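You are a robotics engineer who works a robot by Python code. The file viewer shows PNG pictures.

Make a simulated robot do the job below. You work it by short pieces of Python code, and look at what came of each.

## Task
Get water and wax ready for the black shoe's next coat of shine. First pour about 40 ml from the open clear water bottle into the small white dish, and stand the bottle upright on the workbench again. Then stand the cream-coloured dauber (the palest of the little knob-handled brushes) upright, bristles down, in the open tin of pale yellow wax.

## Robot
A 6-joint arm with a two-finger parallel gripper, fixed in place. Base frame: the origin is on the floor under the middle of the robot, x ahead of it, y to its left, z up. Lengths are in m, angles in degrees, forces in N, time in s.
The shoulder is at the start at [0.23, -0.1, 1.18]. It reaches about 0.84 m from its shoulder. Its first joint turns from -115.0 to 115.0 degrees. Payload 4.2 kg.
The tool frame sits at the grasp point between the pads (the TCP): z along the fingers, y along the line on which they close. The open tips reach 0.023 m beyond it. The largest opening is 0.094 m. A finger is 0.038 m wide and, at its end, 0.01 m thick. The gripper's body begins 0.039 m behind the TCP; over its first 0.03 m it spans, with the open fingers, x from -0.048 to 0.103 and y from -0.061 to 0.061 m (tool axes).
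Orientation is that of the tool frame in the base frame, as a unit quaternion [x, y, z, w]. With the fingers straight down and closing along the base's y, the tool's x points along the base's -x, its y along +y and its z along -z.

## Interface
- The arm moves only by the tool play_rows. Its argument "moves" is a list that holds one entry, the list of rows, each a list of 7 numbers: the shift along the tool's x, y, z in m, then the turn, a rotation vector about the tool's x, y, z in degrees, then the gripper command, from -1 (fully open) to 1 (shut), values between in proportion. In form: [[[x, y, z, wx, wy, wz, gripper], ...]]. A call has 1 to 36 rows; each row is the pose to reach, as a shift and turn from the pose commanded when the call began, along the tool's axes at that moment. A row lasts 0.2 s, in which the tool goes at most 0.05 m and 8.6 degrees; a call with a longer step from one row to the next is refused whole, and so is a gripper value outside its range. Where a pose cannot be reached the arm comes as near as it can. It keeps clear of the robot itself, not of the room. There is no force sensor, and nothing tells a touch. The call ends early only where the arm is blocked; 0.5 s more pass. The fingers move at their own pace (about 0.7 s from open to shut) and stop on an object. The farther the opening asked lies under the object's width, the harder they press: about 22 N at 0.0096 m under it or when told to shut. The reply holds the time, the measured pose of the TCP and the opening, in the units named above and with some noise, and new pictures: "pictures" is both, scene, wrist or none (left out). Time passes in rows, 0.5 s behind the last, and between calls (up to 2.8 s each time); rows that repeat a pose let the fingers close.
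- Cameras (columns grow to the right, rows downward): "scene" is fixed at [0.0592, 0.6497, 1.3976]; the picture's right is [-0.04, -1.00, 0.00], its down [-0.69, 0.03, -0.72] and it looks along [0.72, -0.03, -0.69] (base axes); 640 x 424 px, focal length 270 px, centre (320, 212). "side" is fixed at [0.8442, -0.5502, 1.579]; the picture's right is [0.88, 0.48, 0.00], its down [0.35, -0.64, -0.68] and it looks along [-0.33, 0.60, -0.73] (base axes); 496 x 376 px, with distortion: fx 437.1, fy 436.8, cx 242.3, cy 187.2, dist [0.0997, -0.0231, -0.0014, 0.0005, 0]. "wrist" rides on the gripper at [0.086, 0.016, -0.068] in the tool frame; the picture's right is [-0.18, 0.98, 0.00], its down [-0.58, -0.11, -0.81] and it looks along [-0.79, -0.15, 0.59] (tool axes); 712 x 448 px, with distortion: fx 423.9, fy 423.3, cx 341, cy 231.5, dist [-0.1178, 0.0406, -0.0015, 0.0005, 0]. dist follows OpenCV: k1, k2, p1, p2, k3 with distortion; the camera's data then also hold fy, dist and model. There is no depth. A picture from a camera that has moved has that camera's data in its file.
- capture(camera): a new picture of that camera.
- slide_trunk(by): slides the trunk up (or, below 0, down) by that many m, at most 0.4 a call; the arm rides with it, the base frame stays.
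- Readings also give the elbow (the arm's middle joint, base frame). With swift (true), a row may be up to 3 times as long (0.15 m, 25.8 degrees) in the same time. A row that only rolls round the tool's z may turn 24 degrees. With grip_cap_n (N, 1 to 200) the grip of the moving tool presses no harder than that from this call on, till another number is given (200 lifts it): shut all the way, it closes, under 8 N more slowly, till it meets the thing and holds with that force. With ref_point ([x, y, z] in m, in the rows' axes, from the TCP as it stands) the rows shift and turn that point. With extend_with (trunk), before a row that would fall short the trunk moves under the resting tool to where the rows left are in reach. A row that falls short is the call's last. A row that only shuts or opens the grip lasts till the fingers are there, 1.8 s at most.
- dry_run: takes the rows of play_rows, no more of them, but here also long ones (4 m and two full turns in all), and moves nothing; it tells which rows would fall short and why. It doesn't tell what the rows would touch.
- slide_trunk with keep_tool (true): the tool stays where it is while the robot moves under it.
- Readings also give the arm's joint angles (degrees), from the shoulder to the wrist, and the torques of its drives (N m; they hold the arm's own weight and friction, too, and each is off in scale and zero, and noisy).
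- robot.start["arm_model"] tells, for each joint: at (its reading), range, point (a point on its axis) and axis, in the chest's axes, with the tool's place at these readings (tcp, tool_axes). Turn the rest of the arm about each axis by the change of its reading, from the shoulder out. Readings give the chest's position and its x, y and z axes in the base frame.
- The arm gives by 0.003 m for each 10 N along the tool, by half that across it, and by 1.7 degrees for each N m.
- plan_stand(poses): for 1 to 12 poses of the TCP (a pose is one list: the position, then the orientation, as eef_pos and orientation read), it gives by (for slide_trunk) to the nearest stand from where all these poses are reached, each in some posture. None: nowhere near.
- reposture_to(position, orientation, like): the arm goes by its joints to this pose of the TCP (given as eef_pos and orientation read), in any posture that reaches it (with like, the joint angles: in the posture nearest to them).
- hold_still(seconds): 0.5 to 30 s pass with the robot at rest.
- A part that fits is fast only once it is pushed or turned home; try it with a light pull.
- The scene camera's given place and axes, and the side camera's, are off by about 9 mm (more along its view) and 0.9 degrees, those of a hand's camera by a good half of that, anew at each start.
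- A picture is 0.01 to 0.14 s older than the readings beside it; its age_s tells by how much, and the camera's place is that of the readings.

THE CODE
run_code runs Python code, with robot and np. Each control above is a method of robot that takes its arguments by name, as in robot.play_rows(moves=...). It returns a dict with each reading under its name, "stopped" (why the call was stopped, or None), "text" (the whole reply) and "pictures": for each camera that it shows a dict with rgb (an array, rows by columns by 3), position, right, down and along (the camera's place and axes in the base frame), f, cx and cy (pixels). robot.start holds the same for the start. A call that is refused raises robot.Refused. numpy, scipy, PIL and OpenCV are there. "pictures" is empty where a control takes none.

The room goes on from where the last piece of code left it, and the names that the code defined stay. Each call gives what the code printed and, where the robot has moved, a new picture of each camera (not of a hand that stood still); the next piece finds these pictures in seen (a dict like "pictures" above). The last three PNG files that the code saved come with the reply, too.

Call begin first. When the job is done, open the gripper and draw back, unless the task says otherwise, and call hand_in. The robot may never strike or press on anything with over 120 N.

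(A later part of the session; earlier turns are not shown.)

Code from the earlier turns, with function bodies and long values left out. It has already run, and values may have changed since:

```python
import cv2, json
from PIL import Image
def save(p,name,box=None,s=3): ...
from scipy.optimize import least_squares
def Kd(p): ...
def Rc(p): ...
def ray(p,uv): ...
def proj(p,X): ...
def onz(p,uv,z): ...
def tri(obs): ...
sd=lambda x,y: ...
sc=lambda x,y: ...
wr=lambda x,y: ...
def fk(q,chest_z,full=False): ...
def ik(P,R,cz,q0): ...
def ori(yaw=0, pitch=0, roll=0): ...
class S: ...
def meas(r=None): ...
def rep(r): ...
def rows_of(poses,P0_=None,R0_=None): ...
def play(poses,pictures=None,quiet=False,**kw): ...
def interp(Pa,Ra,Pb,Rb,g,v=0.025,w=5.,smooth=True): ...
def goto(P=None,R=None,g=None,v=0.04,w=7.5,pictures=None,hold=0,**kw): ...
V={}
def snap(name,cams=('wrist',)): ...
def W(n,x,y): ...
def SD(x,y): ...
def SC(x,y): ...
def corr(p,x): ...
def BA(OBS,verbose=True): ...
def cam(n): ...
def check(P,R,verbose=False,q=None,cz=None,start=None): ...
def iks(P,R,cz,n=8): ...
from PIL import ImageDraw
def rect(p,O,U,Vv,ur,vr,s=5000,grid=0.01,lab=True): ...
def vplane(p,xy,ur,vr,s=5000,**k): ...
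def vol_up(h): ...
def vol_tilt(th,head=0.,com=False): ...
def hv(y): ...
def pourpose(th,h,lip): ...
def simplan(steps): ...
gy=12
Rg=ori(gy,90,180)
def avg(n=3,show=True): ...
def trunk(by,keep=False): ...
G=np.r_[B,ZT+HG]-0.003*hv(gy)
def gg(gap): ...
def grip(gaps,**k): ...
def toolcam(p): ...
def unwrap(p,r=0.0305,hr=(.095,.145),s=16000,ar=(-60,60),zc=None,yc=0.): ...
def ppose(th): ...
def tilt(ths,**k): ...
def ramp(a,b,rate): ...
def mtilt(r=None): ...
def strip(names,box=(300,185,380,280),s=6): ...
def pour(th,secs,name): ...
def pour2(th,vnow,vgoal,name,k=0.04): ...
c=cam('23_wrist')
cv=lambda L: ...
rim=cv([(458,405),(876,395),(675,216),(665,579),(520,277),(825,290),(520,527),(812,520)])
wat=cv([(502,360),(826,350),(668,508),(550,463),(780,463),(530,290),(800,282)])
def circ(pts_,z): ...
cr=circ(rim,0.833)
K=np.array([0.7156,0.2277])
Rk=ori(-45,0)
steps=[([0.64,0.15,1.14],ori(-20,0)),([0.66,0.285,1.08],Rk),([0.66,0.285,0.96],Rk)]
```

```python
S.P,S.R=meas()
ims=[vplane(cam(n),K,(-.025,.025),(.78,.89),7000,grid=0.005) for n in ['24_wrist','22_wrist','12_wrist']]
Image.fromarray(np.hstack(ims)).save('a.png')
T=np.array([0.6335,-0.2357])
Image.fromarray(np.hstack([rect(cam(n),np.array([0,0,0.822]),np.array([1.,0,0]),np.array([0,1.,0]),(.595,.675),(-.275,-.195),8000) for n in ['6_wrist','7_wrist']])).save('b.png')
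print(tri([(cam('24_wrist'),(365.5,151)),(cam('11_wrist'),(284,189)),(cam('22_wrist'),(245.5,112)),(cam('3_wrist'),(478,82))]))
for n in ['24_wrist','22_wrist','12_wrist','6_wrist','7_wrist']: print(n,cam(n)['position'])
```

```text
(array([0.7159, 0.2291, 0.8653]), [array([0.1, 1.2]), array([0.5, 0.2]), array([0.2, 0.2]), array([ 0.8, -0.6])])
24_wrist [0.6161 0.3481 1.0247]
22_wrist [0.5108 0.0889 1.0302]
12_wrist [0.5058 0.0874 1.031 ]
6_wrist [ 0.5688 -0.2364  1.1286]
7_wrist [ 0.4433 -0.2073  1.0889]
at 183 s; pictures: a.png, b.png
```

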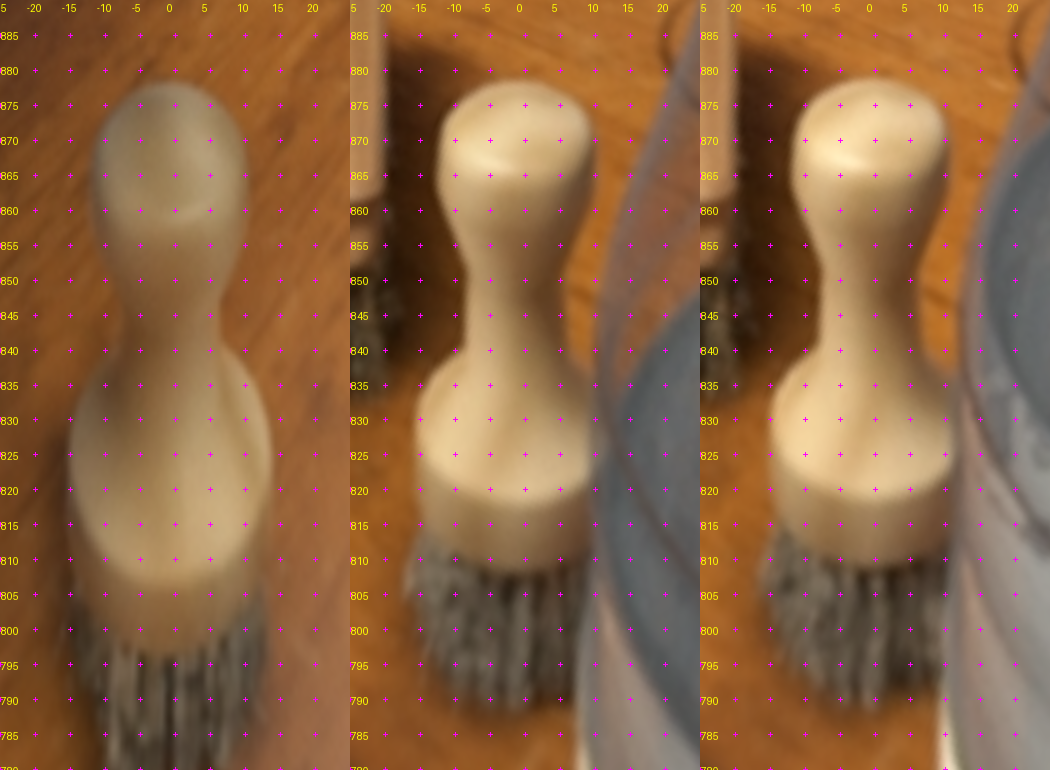

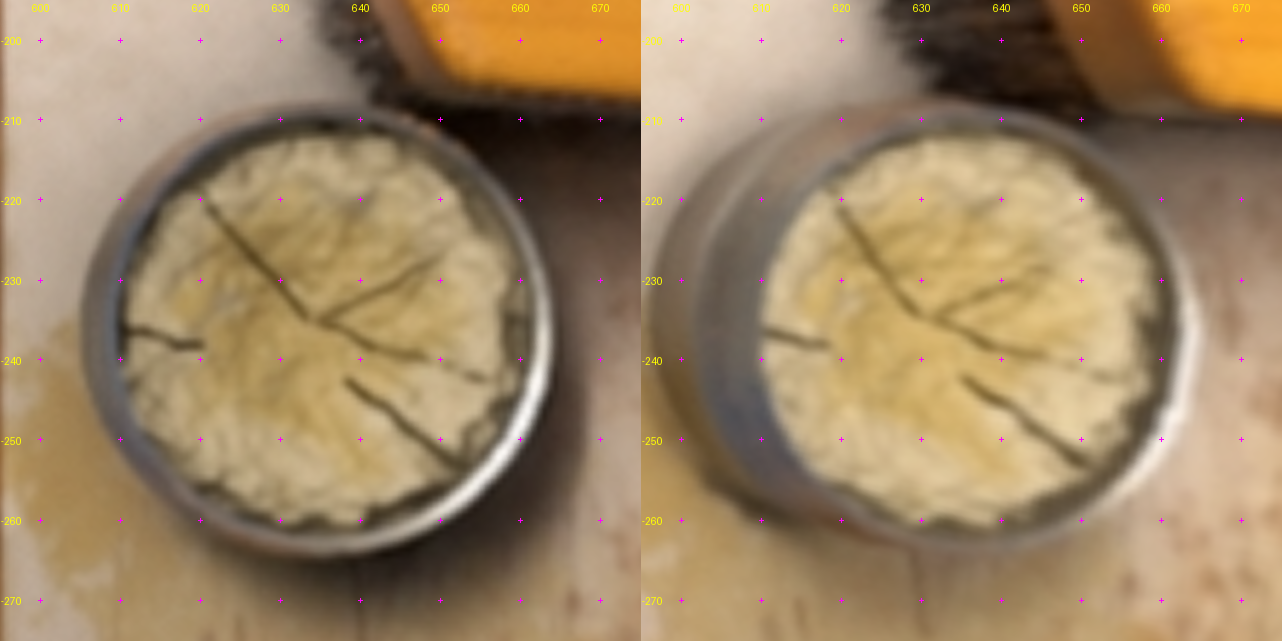

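```python
K=np.array([0.7156,0.2290]);T=np.array([0.6363,-0.2360])
goto([*K,0.955],Rk,g=gg(0.055),v=0.02)
goto([*K,0.91],Rk,v=0.015,hold=1);snap('25');
```

```text
t 184.8 pos [0.7136 0.2307 0.9558] err mm [-2.   1.7  0.8] deg [-0.4  0.3 -0.1] gap 0.0545 q [-34.2, 63.2, 0.0, 68.3, -0.3, 48.3, 79.4] cz 1.1844 stopped None
t 186.2 pos [0.7136 0.2303 0.9096] err mm [-2.   1.3 -0.4] deg [-0.2  0.1 -0.1] gap 0.0545 q [-34.2, 68.6, 0.0, 65.9, -0.2, 45.2, 79.3] cz 1.1844 stopped None
at 186 s; pictures: scene, wrist, side
```

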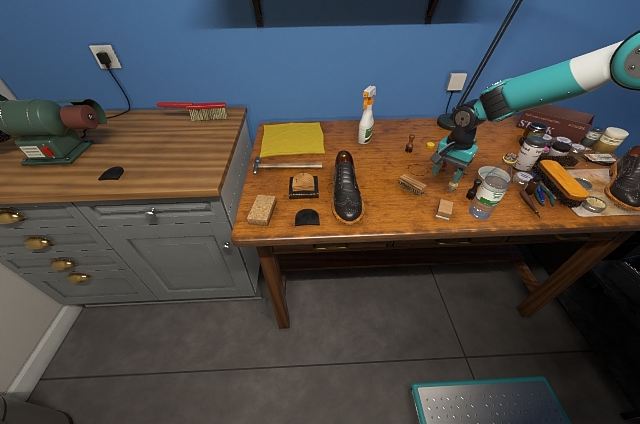

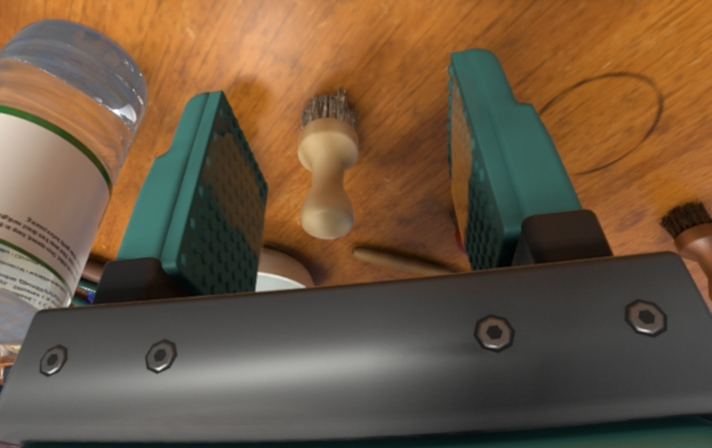

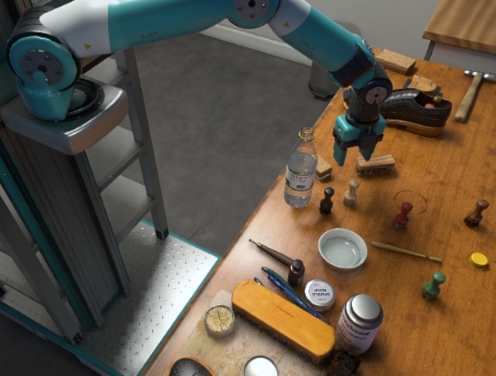

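```python
snap('26',('wrist','side','scene'))
S.last=robot.hold_still(seconds=2)
snap('27',('wrist','side','scene'))
Image.fromarray(strip(['side','m3_side','26_side','27_side'],(300,140,420,240),3)).save('a.png')
save(V['27_side'],'b.png',(290,120,430,250),8)
save(V['27_wrist'],'c.png',(200,40,480,280),4)
print(onz(cam('27_wrist'),(327.5,217),0.866))
```

```text
[0.7438 0.176  0.866 ]
at 188 s; pictures: scene, wrist, side, a.png, b.png, c.png
```

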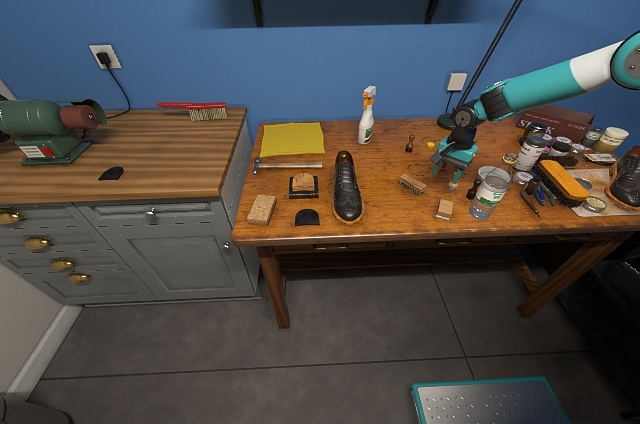

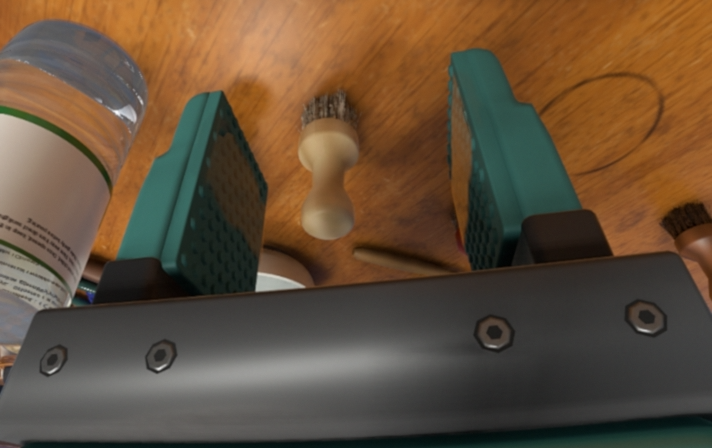

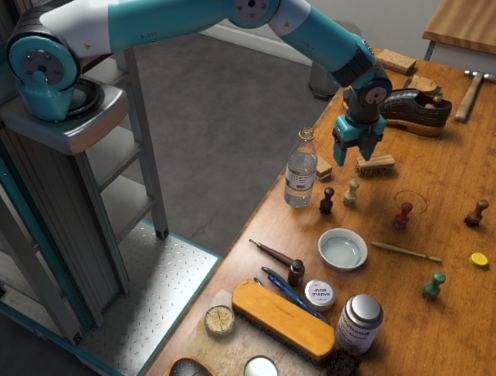

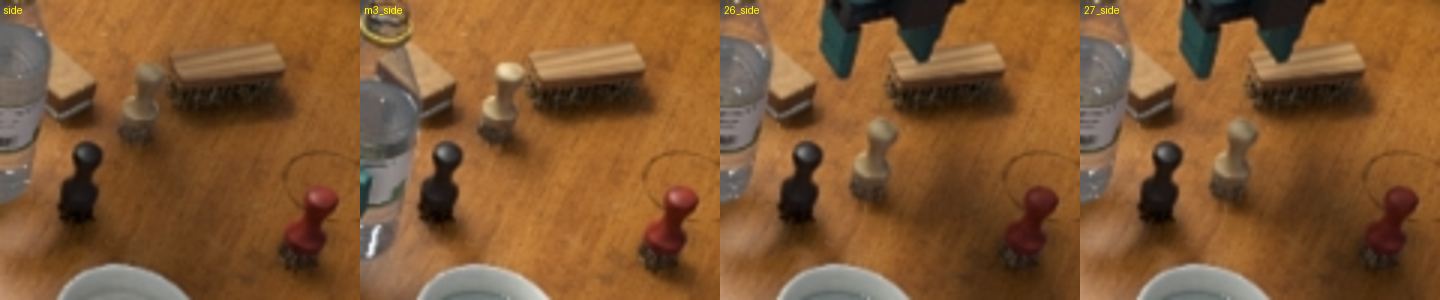

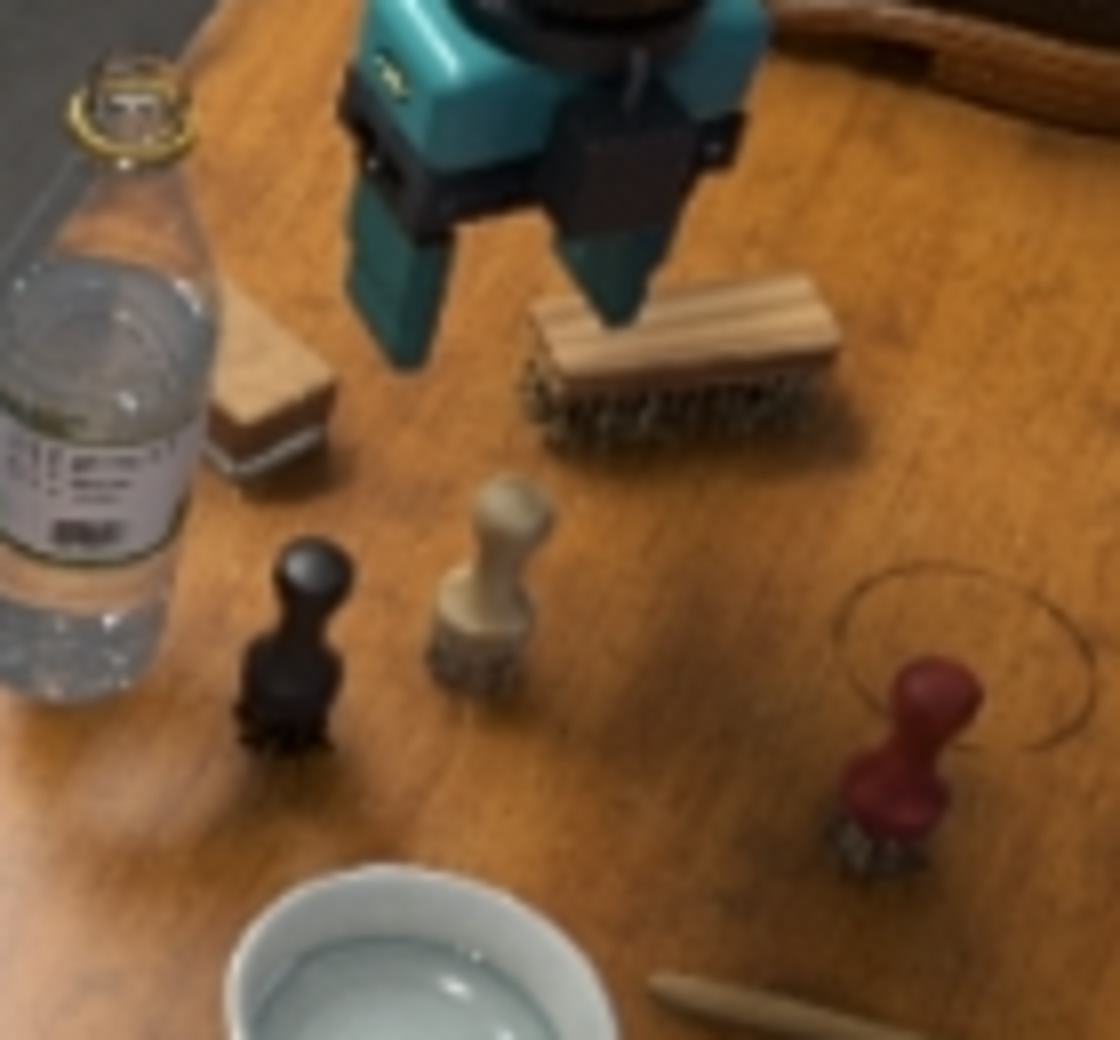

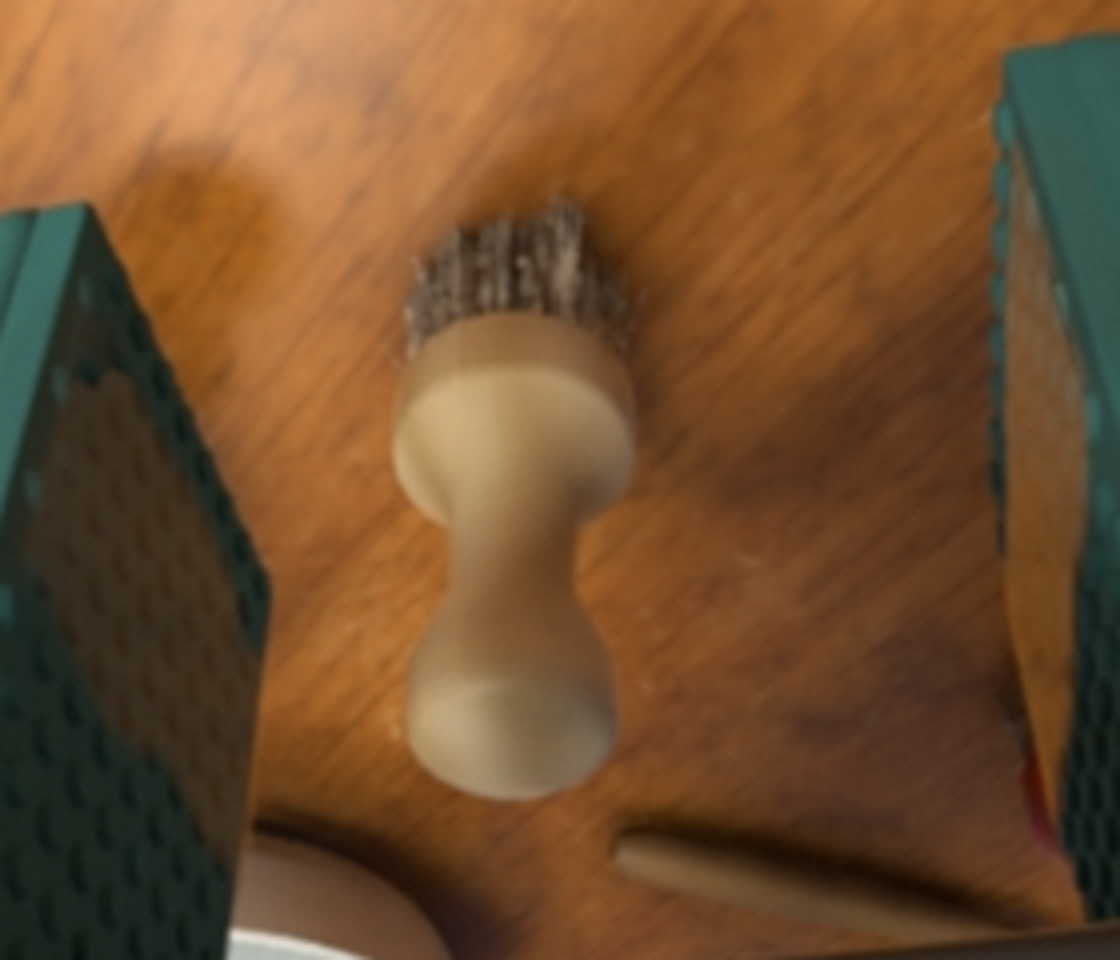

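```python
print(tri([(cam('27_wrist'),(327.5,217)),(cam('27_side'),(290+513.5/8-.5,120+514.5/8-.5))]))
K=np.array([0.7438,0.1760]);Rk=ori(-55,0)
goto(S.P+[0,0,0.02],g=gg(0.042),v=0.015)
goto([*K,0.93],Rk,v=0.015,w=3)
goto([*K,0.908],Rk,v=0.01,hold=2);snap('28',('wrist','side'))
c=cam('28_wrist');print(proj(c,[[*K,0.866],[*K,0.826],[*K,0.80]]))
save(V['28_wrist'],'a.png',(220,0,500,240),4)
```

```text
(array([0.7446, 0.1742, 0.8643]), [array([-0.8, -0.3]), array([ 0.2, -0. ])])
t 189.2 pos [0.7148 0.2294 0.9282] err mm [-0.8  0.4 -1.8] deg [-0.3  0.1 -0.1] gap 0.0415 q [-34.1, 66.2, 0.0, 67.4, -0.3, 46.2, 79.2] cz 1.1844 stopped None
t 190.8 pos [0.7435 0.1753 0.9295] err mm [-0.3 -0.7 -0.5] deg [-0.4  0.3  0.1] gap 0.0415 q [-28.1, 65.6, 0.0, 68.5, -0.5, 45.7, 83.7] cz 1.1844 stopped None
t 192.1 pos [0.7444 0.1773 0.9072] err mm [ 0.6  1.3 -0.8] deg [-0.4  0.3  0.1] gap 0.0415 q [-28.2, 68.6, 0.0, 66.9, -0.4, 44.3, 83.7] cz 1.1844 stopped None
[[339.2355 101.9428]
 [338.6524  34.4895]
 [338.3775   2.006 ]]
at 192 s; pictures: scene, wrist, side, a.png
```

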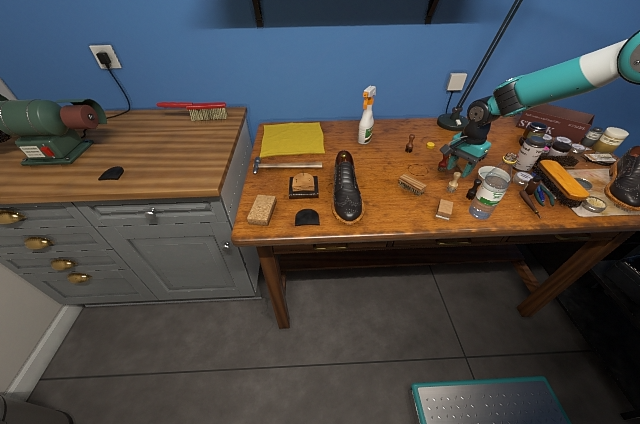

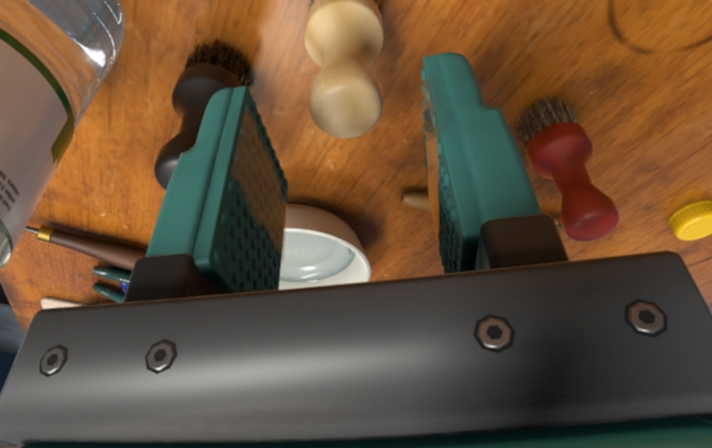

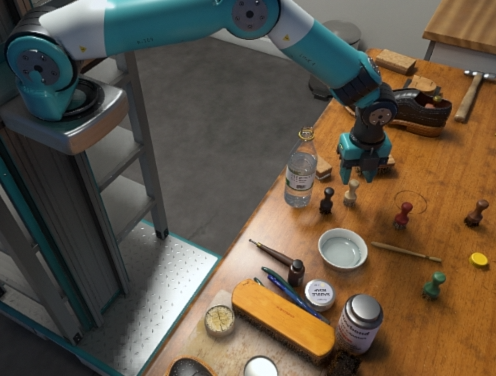

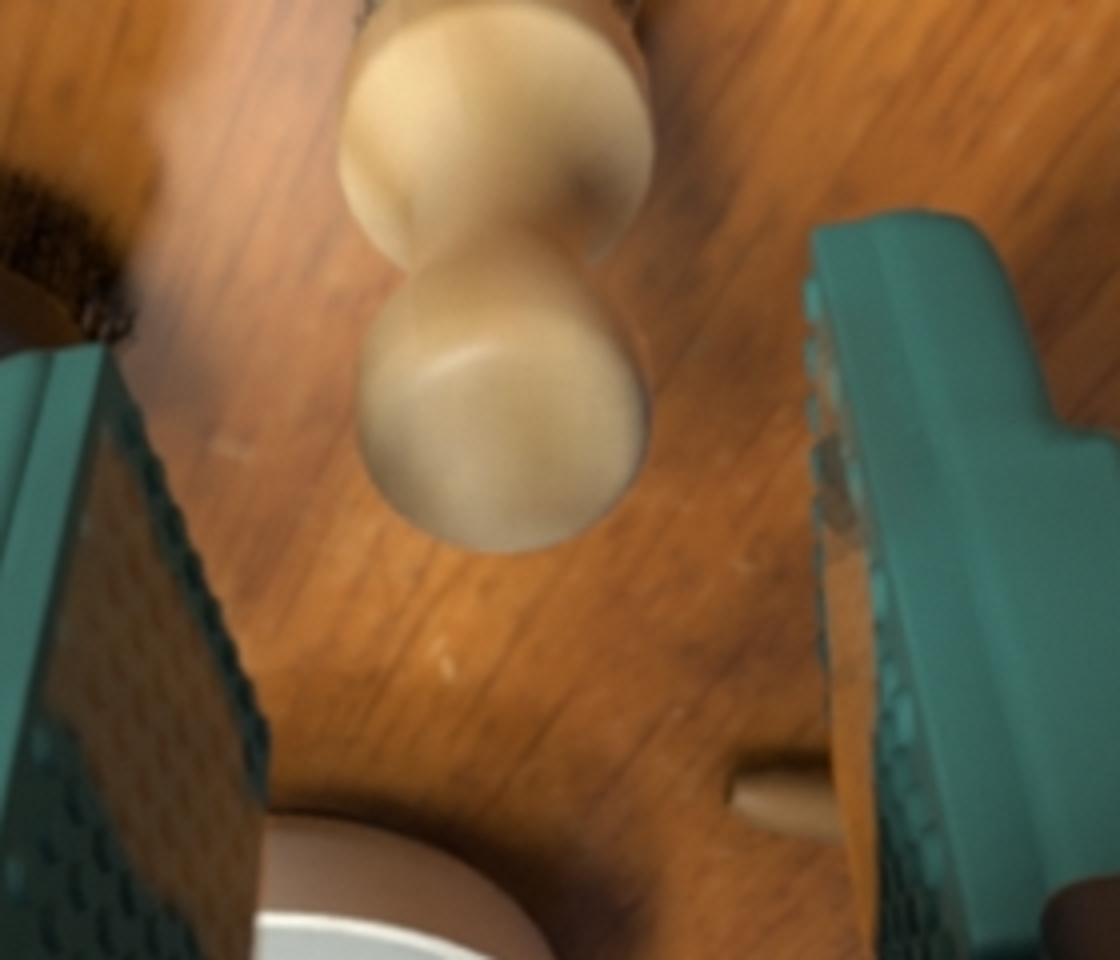

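```python
K=onz(c,(345.7,101.5),0.866)[:2];print(K)
goto([*K,0.868],Rk,v=0.008,hold=2);snap('29',('wrist','side'))
c=cam('29_wrist');print(proj(c,[[*K,0.866],[*K,0.826],[*K,0.80]]),proj(c,meas()[0]))
save(V['29_wrist'],'a.png',(220,20,500,290),4)
```

```text
[0.7455 0.1769]
t 194.4 pos [0.7437 0.1774 0.8667] err mm [-1.8  0.5 -1.3] deg [-0.4  0.3  0.1] gap 0.0415 q [-28.2, 74.0, 0.0, 63.0, -0.4, 42.7, 83.7] cz 1.1844 stopped None
[[347.6782 201.0314]
 [345.3103  99.1285]
 [344.2069  52.5591]] [[341.6667 200.1527]]
at 194 s; pictures: scene, wrist, side, a.png
```

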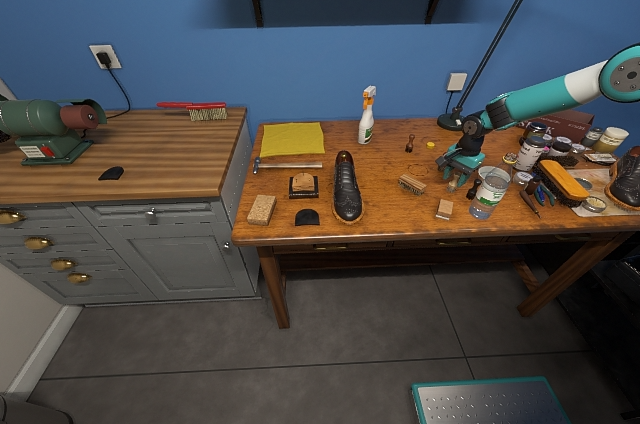

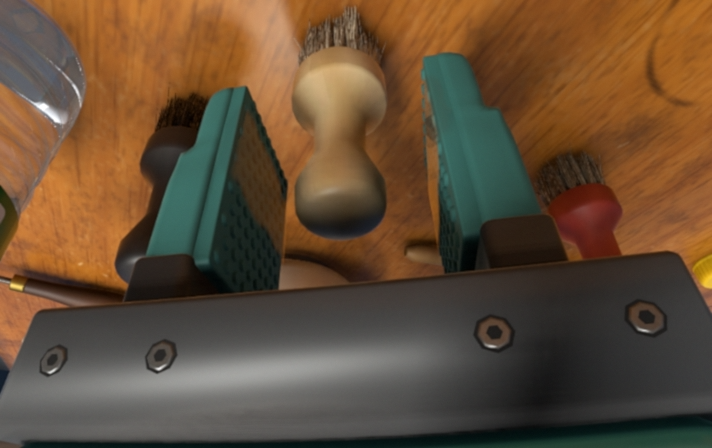

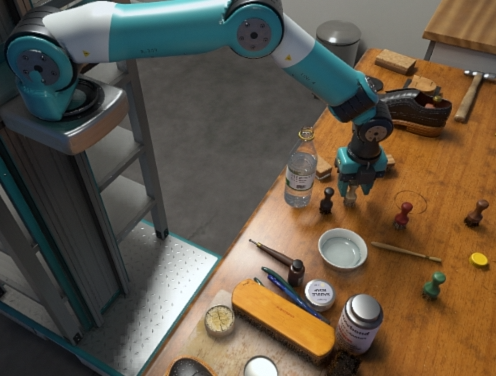

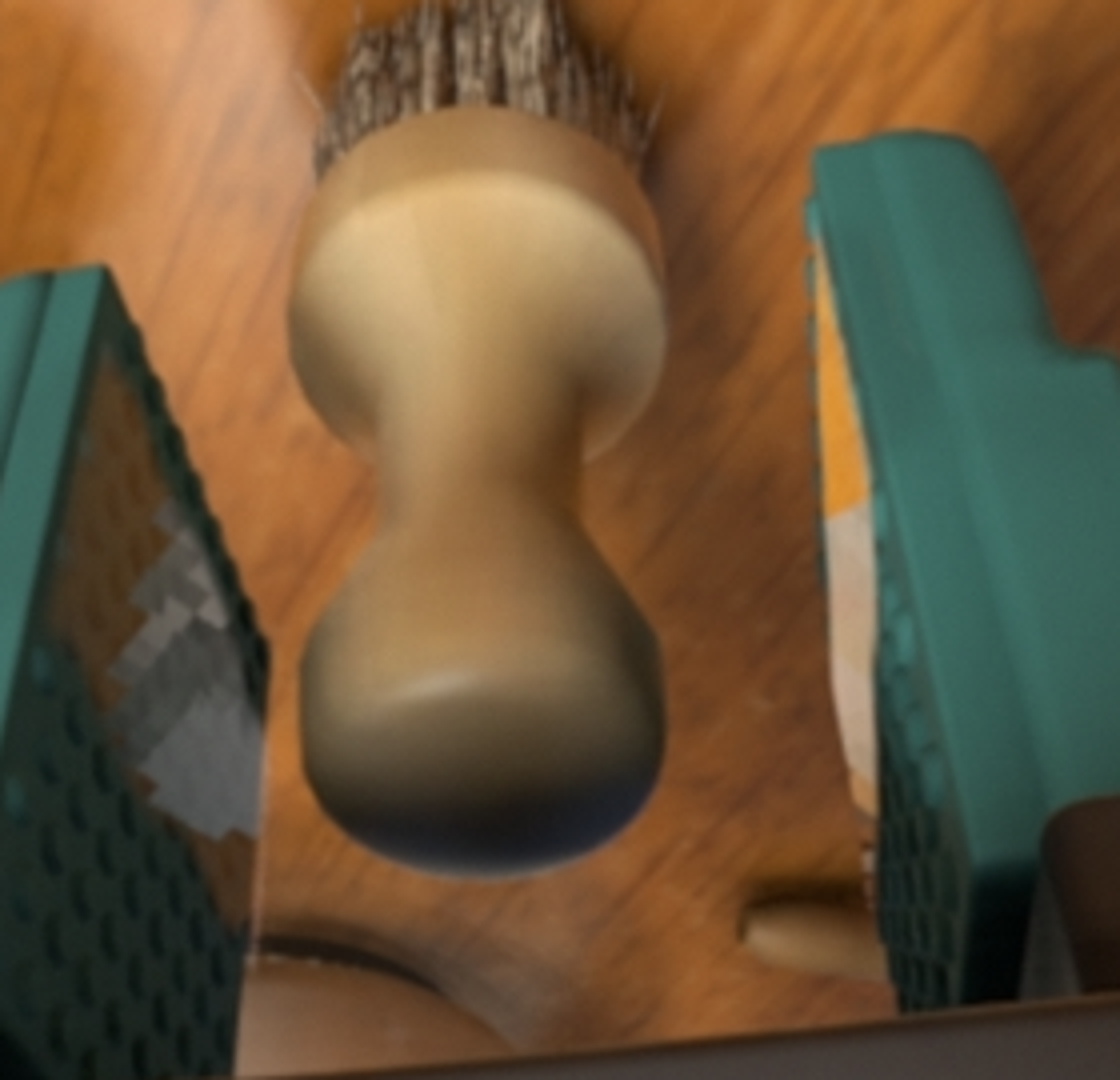

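```python
grip([0.034,0.028,0.028]);
grip([0.0]*8,grip_cap_n=10);snap('30');DG=meas()
goto(S.P+[0,0,0.03],v=0.008,hold=1);snap('31',('wrist','side'))
Image.fromarray(strip(['29_wrist','30_wrist','31_wrist'],(260,0,420,260),3)).save('a.png')
```

```text
t 195.6 pos [0.7438 0.1774 0.8665] err mm [-1.7  0.5 -1.5] deg [-0.4  0.3  0.1] gap 0.0275 q [-28.2, 74.1, 0.0, 62.9, -0.4, 42.7, 83.7] cz 1.1844 stopped None
t 197.8 pos [0.7439 0.1774 0.8664] err mm [-1.6  0.5 -1.6] deg [-0.4  0.3  0.1] gap 0.0218 q [-28.2, 74.1, 0.0, 62.9, -0.4, 42.8, 83.6] cz 1.1844 stopped None
t 199.5 pos [0.7451 0.1767 0.897 ] err mm [-0.4 -0.2 -1. ] deg [-0.4  0.3  0.1] gap 0.0218 q [-28.2, 69.8, 0.0, 65.9, -0.4, 44.0, 83.7] cz 1.1844 stopped None
at 199 s; pictures: scene, wrist, side, a.png
```

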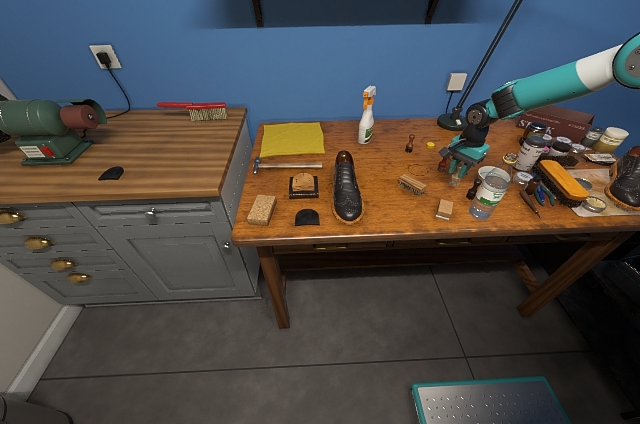

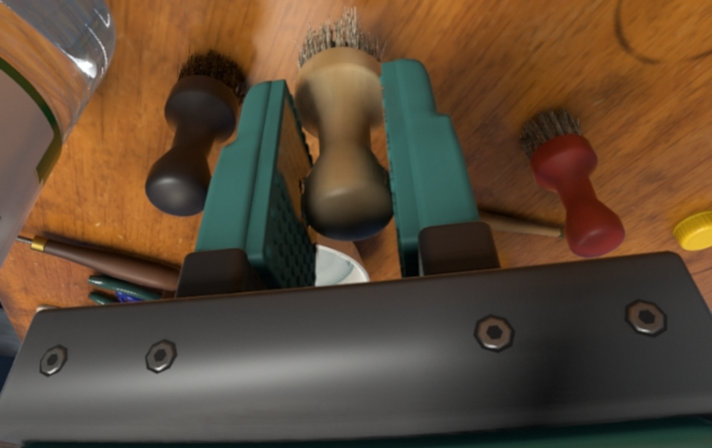

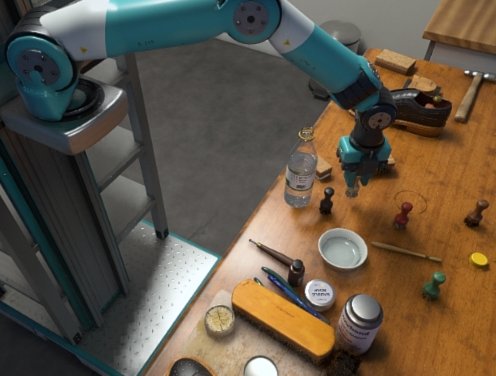

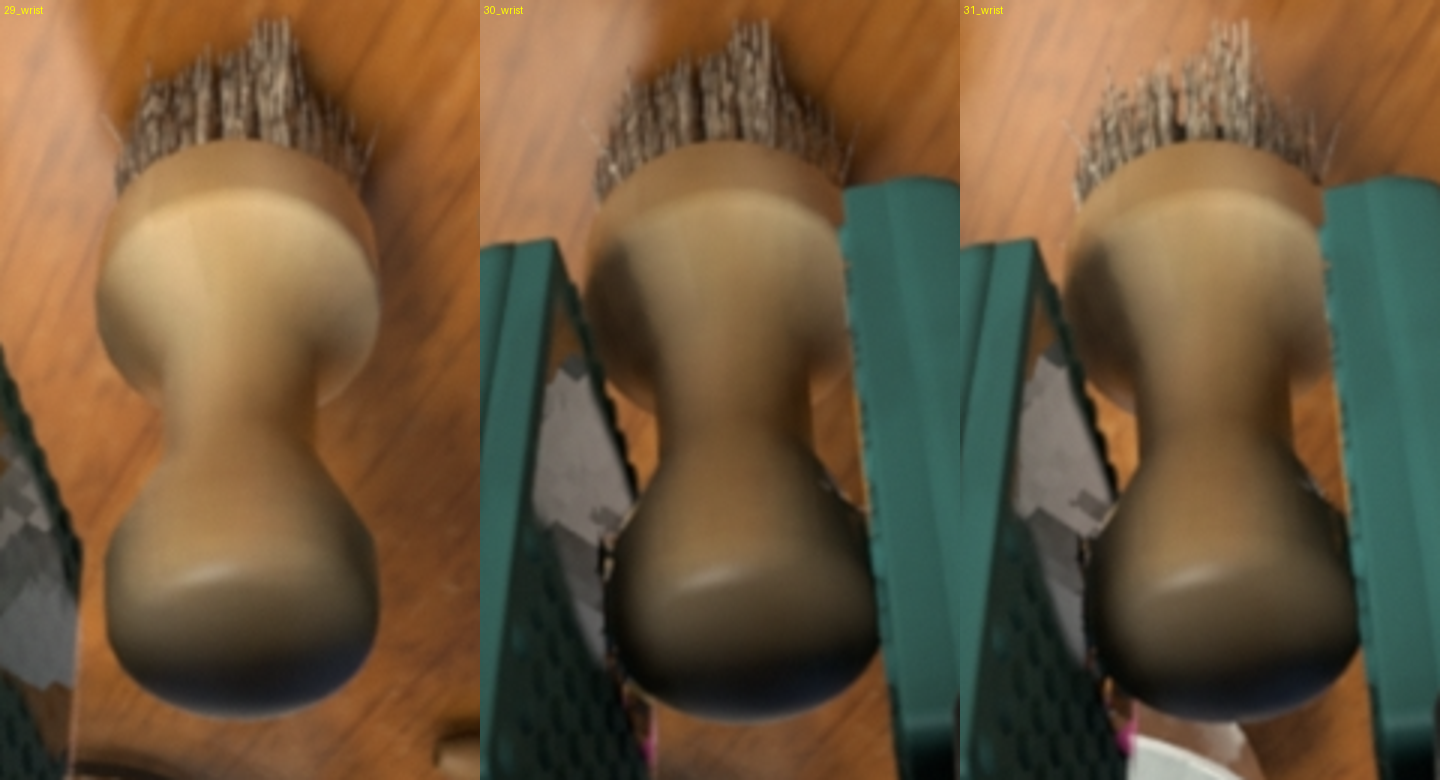

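```python
print('brush top',tri([(cam('6_wrist'),(975/2,260/2)),(cam('7_wrist'),(925/2,297/2)),(cam('8_wrist'),(497/2,55/2))]))
Rt_=ori(25,0)
steps=[([0.745,0.177,1.08],Rk),([0.73,-0.03,1.08],ori(-30,0)),([*T,1.02],Rt_),([*T,0.94],Rt_)]
simplan(steps)
for P,R in steps: goto(P,R,v=0.03,w=5)
avg(1);snap('32',('wrist','side'))
save(V['32_wrist'],'a.png',(200,0,500,260),4)
```

```text
brush top (array([ 0.6632, -0.1549,  0.8461]), [array([-0.7, -1.7]), array([ 1.3, -0.4]), array([-1.5,  1.1])])
[0.745 0.177 1.08 ] [-28.  51.  68.  -0.  61.  83.] 0.0 [[0.49, 0.04, 1.38], [0.69, 0.15, 1.29], [0.74, 0.18, 1.26]]
[ 0.73 -0.03  1.08] [-8. 39. 92. -0. 49. 38.] 0.0 [[0.48, -0.07, 1.43], [0.67, -0.04, 1.31], [0.73, -0.03, 1.26]]
[ 0.636 -0.236  1.02 ] [ 18.  36. 112.  -0.  31. -44.] 0.0 [[0.46, -0.18, 1.44], [0.6, -0.22, 1.26], [0.64, -0.24, 1.2]]
[ 0.636 -0.236  0.94 ] [ 18.  48. 111.  -0.  21. -44.] 0.0 [[0.5, -0.19, 1.39], [0.61, -0.23, 1.19], [0.64, -0.24, 1.12]]
t 201.9 pos [0.7458 0.1748 1.0783] err mm [ 0.8 -2.2 -1.7] deg [-0.4  0.3  0.1] gap 0.0218 q [-27.9, 51.4, 0.0, 67.8, -0.6, 60.6, 83.7] cz 1.1844 stopped None
t 204.5 pos [ 0.7288 -0.0308  1.078 ] err mm [-1.2 -0.8 -2. ] deg [-0.4  0.1  0.1] gap 0.0218 q [-7.7, 38.8, 0.0, 93.2, -0.6, 47.9, 38.3] cz 1.1844 stopped None
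t 208.4 pos [ 0.6361 -0.2364  1.0172] err mm [-0.2 -0.4 -2.8] deg [-0.3 -0.3  0.2] gap 0.0218 q [18.7, 36.8, 0.0, 112.7, -0.4, 30.4, -43.3] cz 1.1844 stopped None
t 209.8 pos [ 0.6358 -0.2345  0.9369] err mm [-0.5  1.5 -3.1] deg [-0.3 -0.3  0.2] gap 0.0218 q [18.6, 48.0, 0.0, 111.4, -0.3, 20.5, -43.2] cz 1.1844 stopped None
avg [ 0.6358 -0.2344  0.9371] sd mm [0. 0. 0.] rot sd [0. 0. 0.] err [-0.5  1.6 -2.9] [-0.2859 -0.298   0.1784]
at 210 s; pictures: scene, wrist, side, a.png
```

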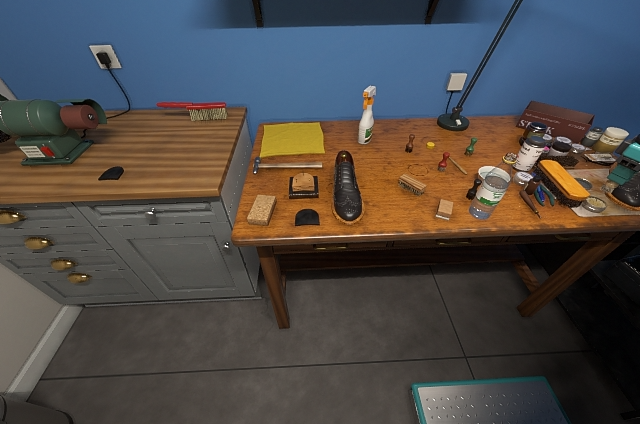

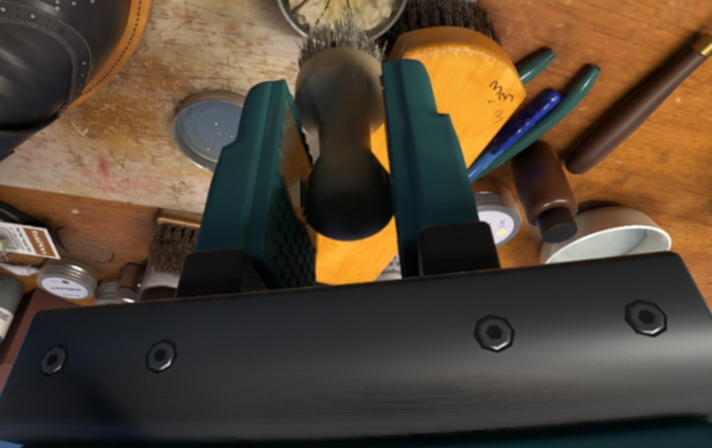

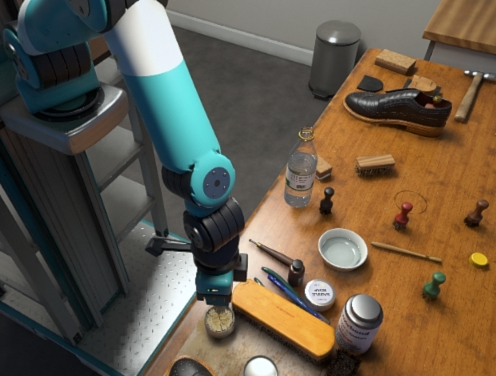

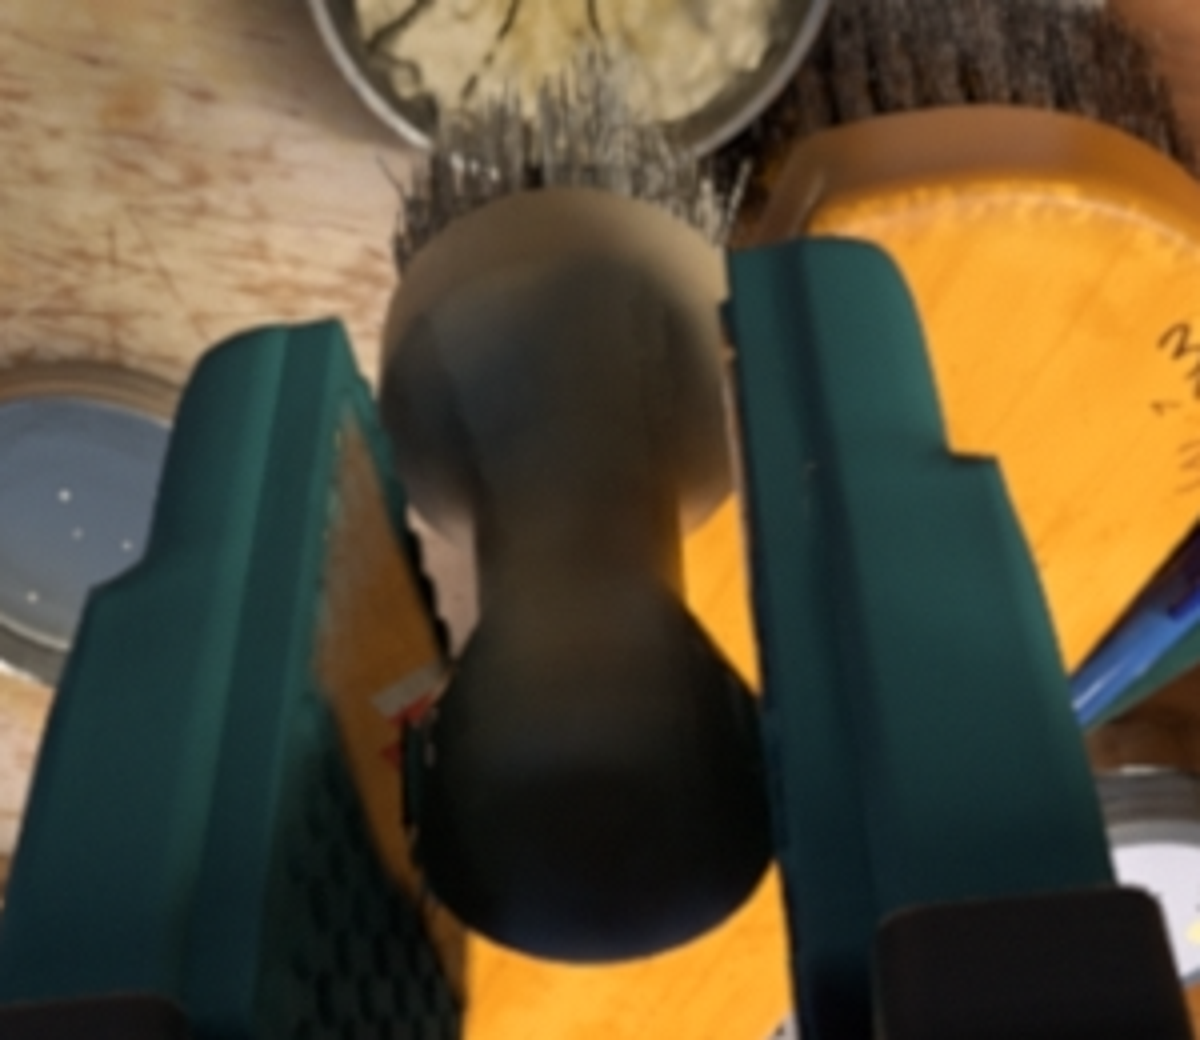

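```python
S.P=meas()[0]
goto([*T,0.897],Rt_,v=0.008,hold=2);snap('33',('wrist','side'))
def overlay(n,name,box=(220,0,480,200),s=5):
    c=cam(n);im=Image.fromarray(V[n]['rgb'].astype(np.uint8)).crop(box);im=im.resize((im.width*s,im.height*s),Image.BICUBIC);dr=ImageDraw.Draw(im)
    a=np.radians(np.arange(0,360,10));Pm,Rm=V[n]['tcp']
    for cen,r,col in [(np.r_[T,0.823],0.027,(0,255,0)),(Pm+Rm@[0,0,0.0664],0.013,(255,0,255))]:
        for u in proj(c,cen+np.c_[r*np.cos(a),r*np.sin(a),0*a]):
            x,y=(u[0]+.5-box[0])*s,(u[1]+.5-box[1])*s;dr.ellipse([x-2,y-2,x+2,y+2],fill=col)
    im.save(name)
overlay('33_wrist','a.png')
save(V['33_side'],'b.png',(180,270,270,350),10)
```

```text
t 212.4 pos [ 0.6354 -0.2363  0.8982] err mm [-0.9 -0.3  1.2] deg [-0.3 -0.2  0.2] gap 0.0218 q [18.9, 54.0, 0.0, 109.4, -0.3, 16.6, -43.6] cz 1.1844 stopped None
at 212 s; pictures: scene, wrist, side, a.png, b.png
```

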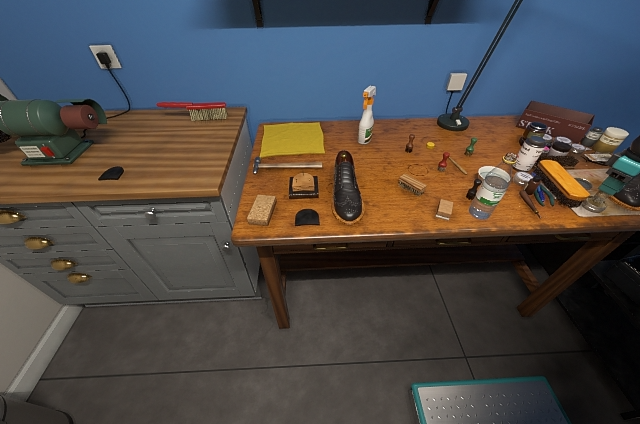

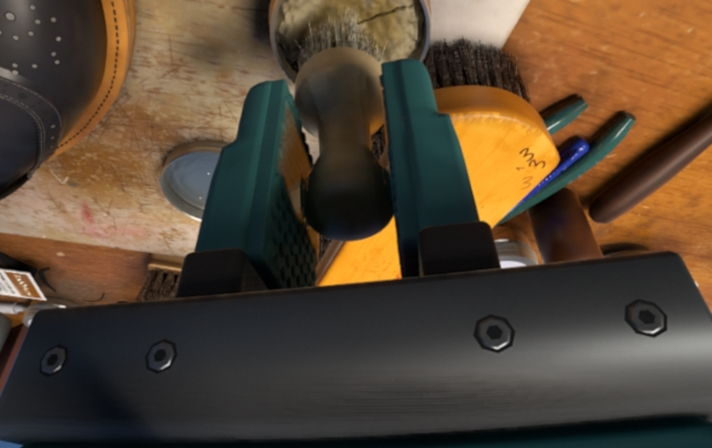

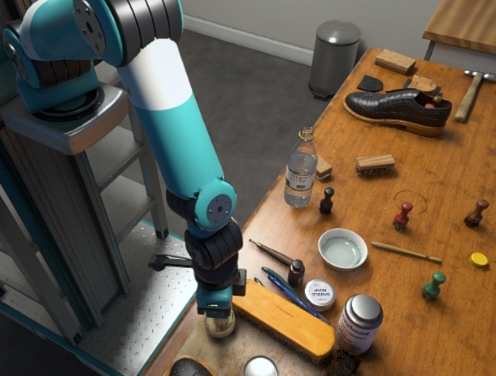

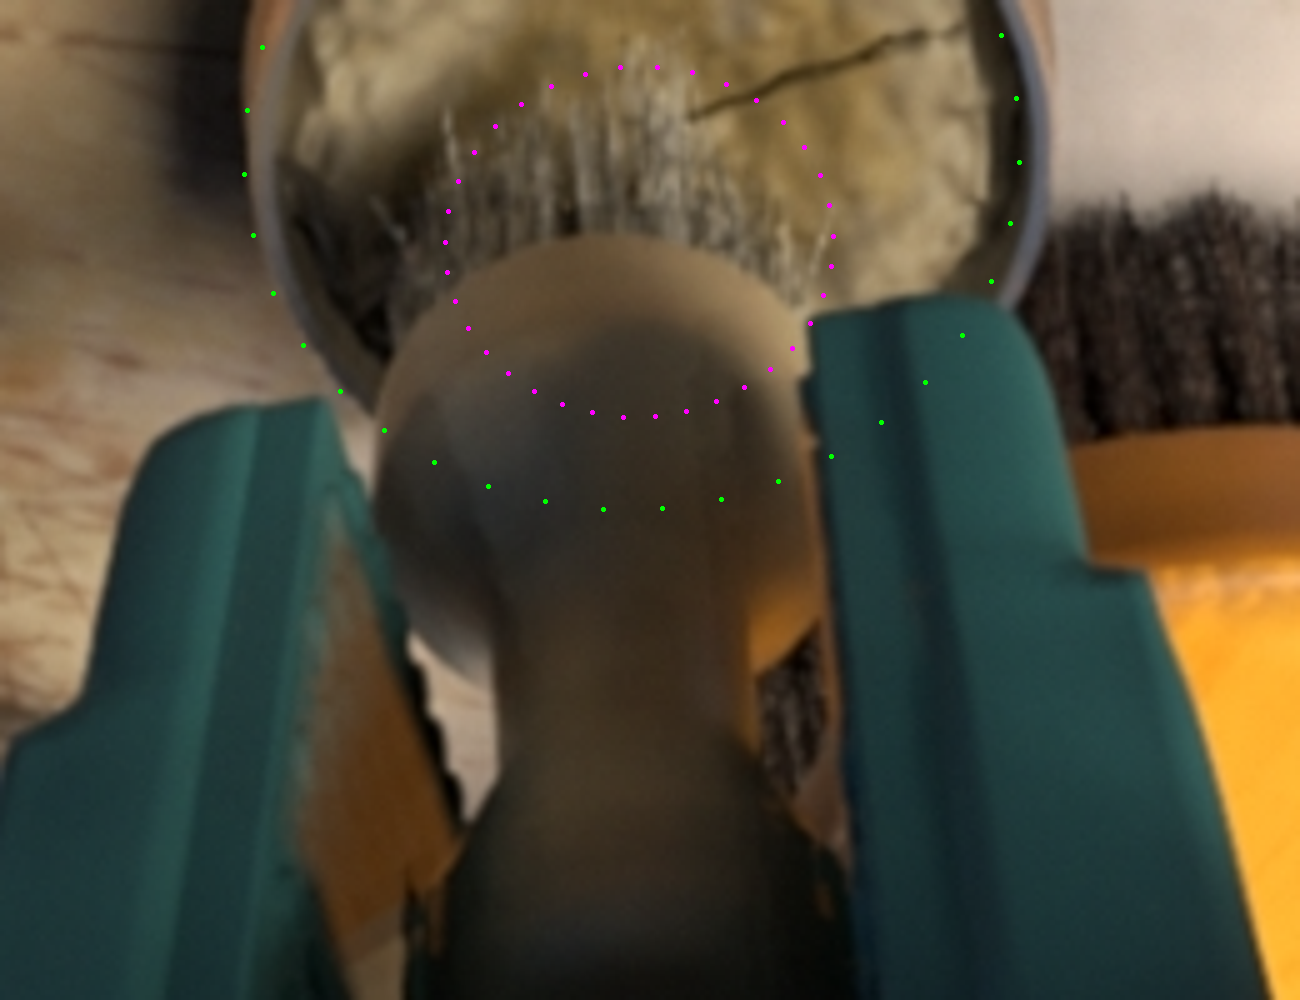

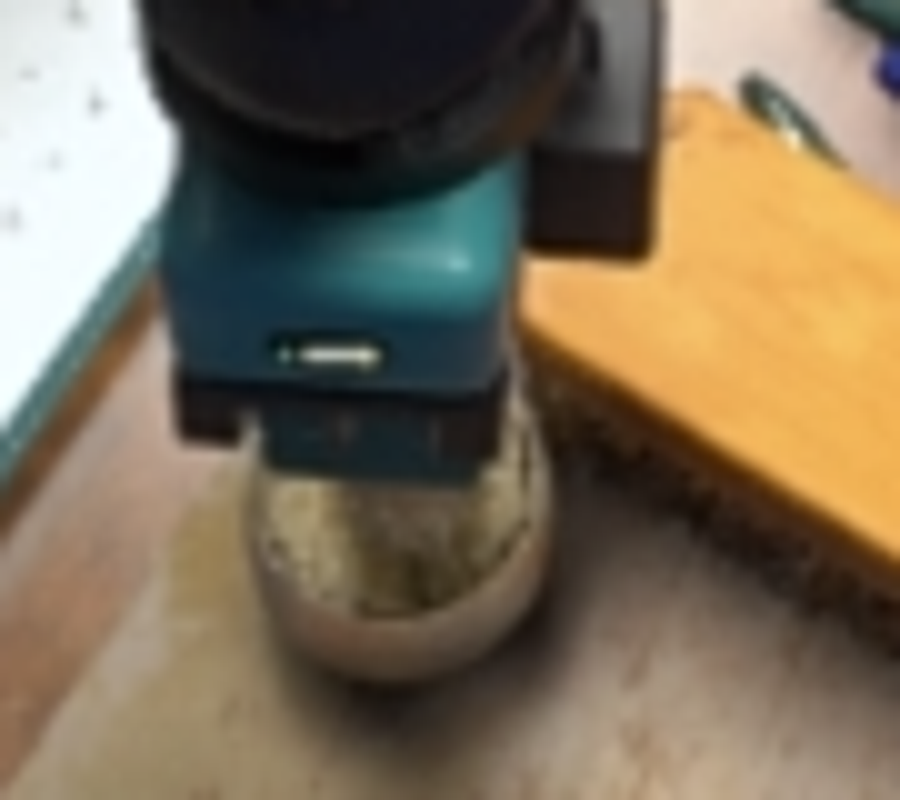

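```python
T2=T+np.array([-0.0013,0.0027])
def shift_of(n,ref='33_wrist'):
    g=lambda k:cv2.GaussianBlur(cv2.cvtColor(V[k]['rgb'].astype(np.uint8),cv2.COLOR_RGB2GRAY).astype(np.float32),(0,0),0.8)
    b=g(n)
    out=[]
    for r0,r1 in [(228,252)]:
        pr=b[r0:r1,338:358].mean(1);d=np.abs(np.diff(pr));i=d.argmax();w=d[max(i-2,0):i+3];out.append(r0+.5+float((w*np.arange(max(i-2,0),max(i-2,0)+len(w))).sum()/w.sum()))
    return np.round(out,2)
print(shift_of('33_wrist'))
goto([*T2,0.892],Rt_,v=0.003,hold=1,grip_cap_n=5)
L=[]
for i,z in enumerate([0.888,0.886,0.8845,0.883]):
    goto([*T2,z],Rt_,v=0.002,hold=1);snap(f'd{i}');L.append(f'd{i}_wrist');print(z,shift_of(L[-1]),S.last['joint torques'])
Image.fromarray(strip(L,(260,0,440,260),2)).save('a.png')
overlay(L[-1],'b.png')
```

```text
[240.32]
t 213.5 pos [ 0.6355 -0.2363  0.8918] err mm [ 0.5 -3.  -0.2] deg [-0.3 -0.2  0.2] gap 0.0219 q [18.6, 54.6, 0.0, 109.5, -0.3, 15.8, -43.2] cz 1.1844 stopped None
t 214.6 pos [ 0.6341 -0.2348  0.8889] err mm [-0.9 -1.5  0.9] deg [-0.3 -0.2  0.2] gap 0.0219 q [18.6, 55.2, 0.0, 109.3, -0.3, 15.5, -43.3] cz 1.1844 stopped None
0.888 [240.25] [0.72, -18.22, 0.45, -4.41, 0.01, 0.18, 0.13]
t 215.3 pos [ 0.6334 -0.2339  0.8863] err mm [-1.6 -0.6  0.3] deg [-0.3 -0.3  0.2] gap 0.022 q [18.6, 55.3, 0.0, 109.5, -0.3, 15.1, -43.2] cz 1.1845 stopped None
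0.886 [243.29] [-0.18, -17.35, 0.59, -3.42, -0.07, 0.19, 0.15]
t 216.1 pos [ 0.6345 -0.2341  0.8874] err mm [-0.5 -0.8  2.9] deg [-0.3 -0.3  0.2] gap 0.0219 q [18.6, 55.6, 0.0, 109.1, -0.3, 15.3, -43.2] cz 1.1844 stopped None
0.8845 [246.75] [-0.28, -17.69, 0.56, -4.26, -0.1, 0.12, 0.05]
t 216.8 pos [ 0.6344 -0.2345  0.8835] err mm [-0.6 -1.2  0.5] deg [-0.3 -0.3  0.2] gap 0.0219 q [18.6, 55.8, 0.0, 109.0, -0.3, 15.1, -43.3] cz 1.1844 stopped None
0.883 [249.86] [-0.18, -17.03, 0.76, -4.61, -0.07, 0.08, 0.13]
at 217 s; pictures: scene, wrist, side, a.png, b.png
```

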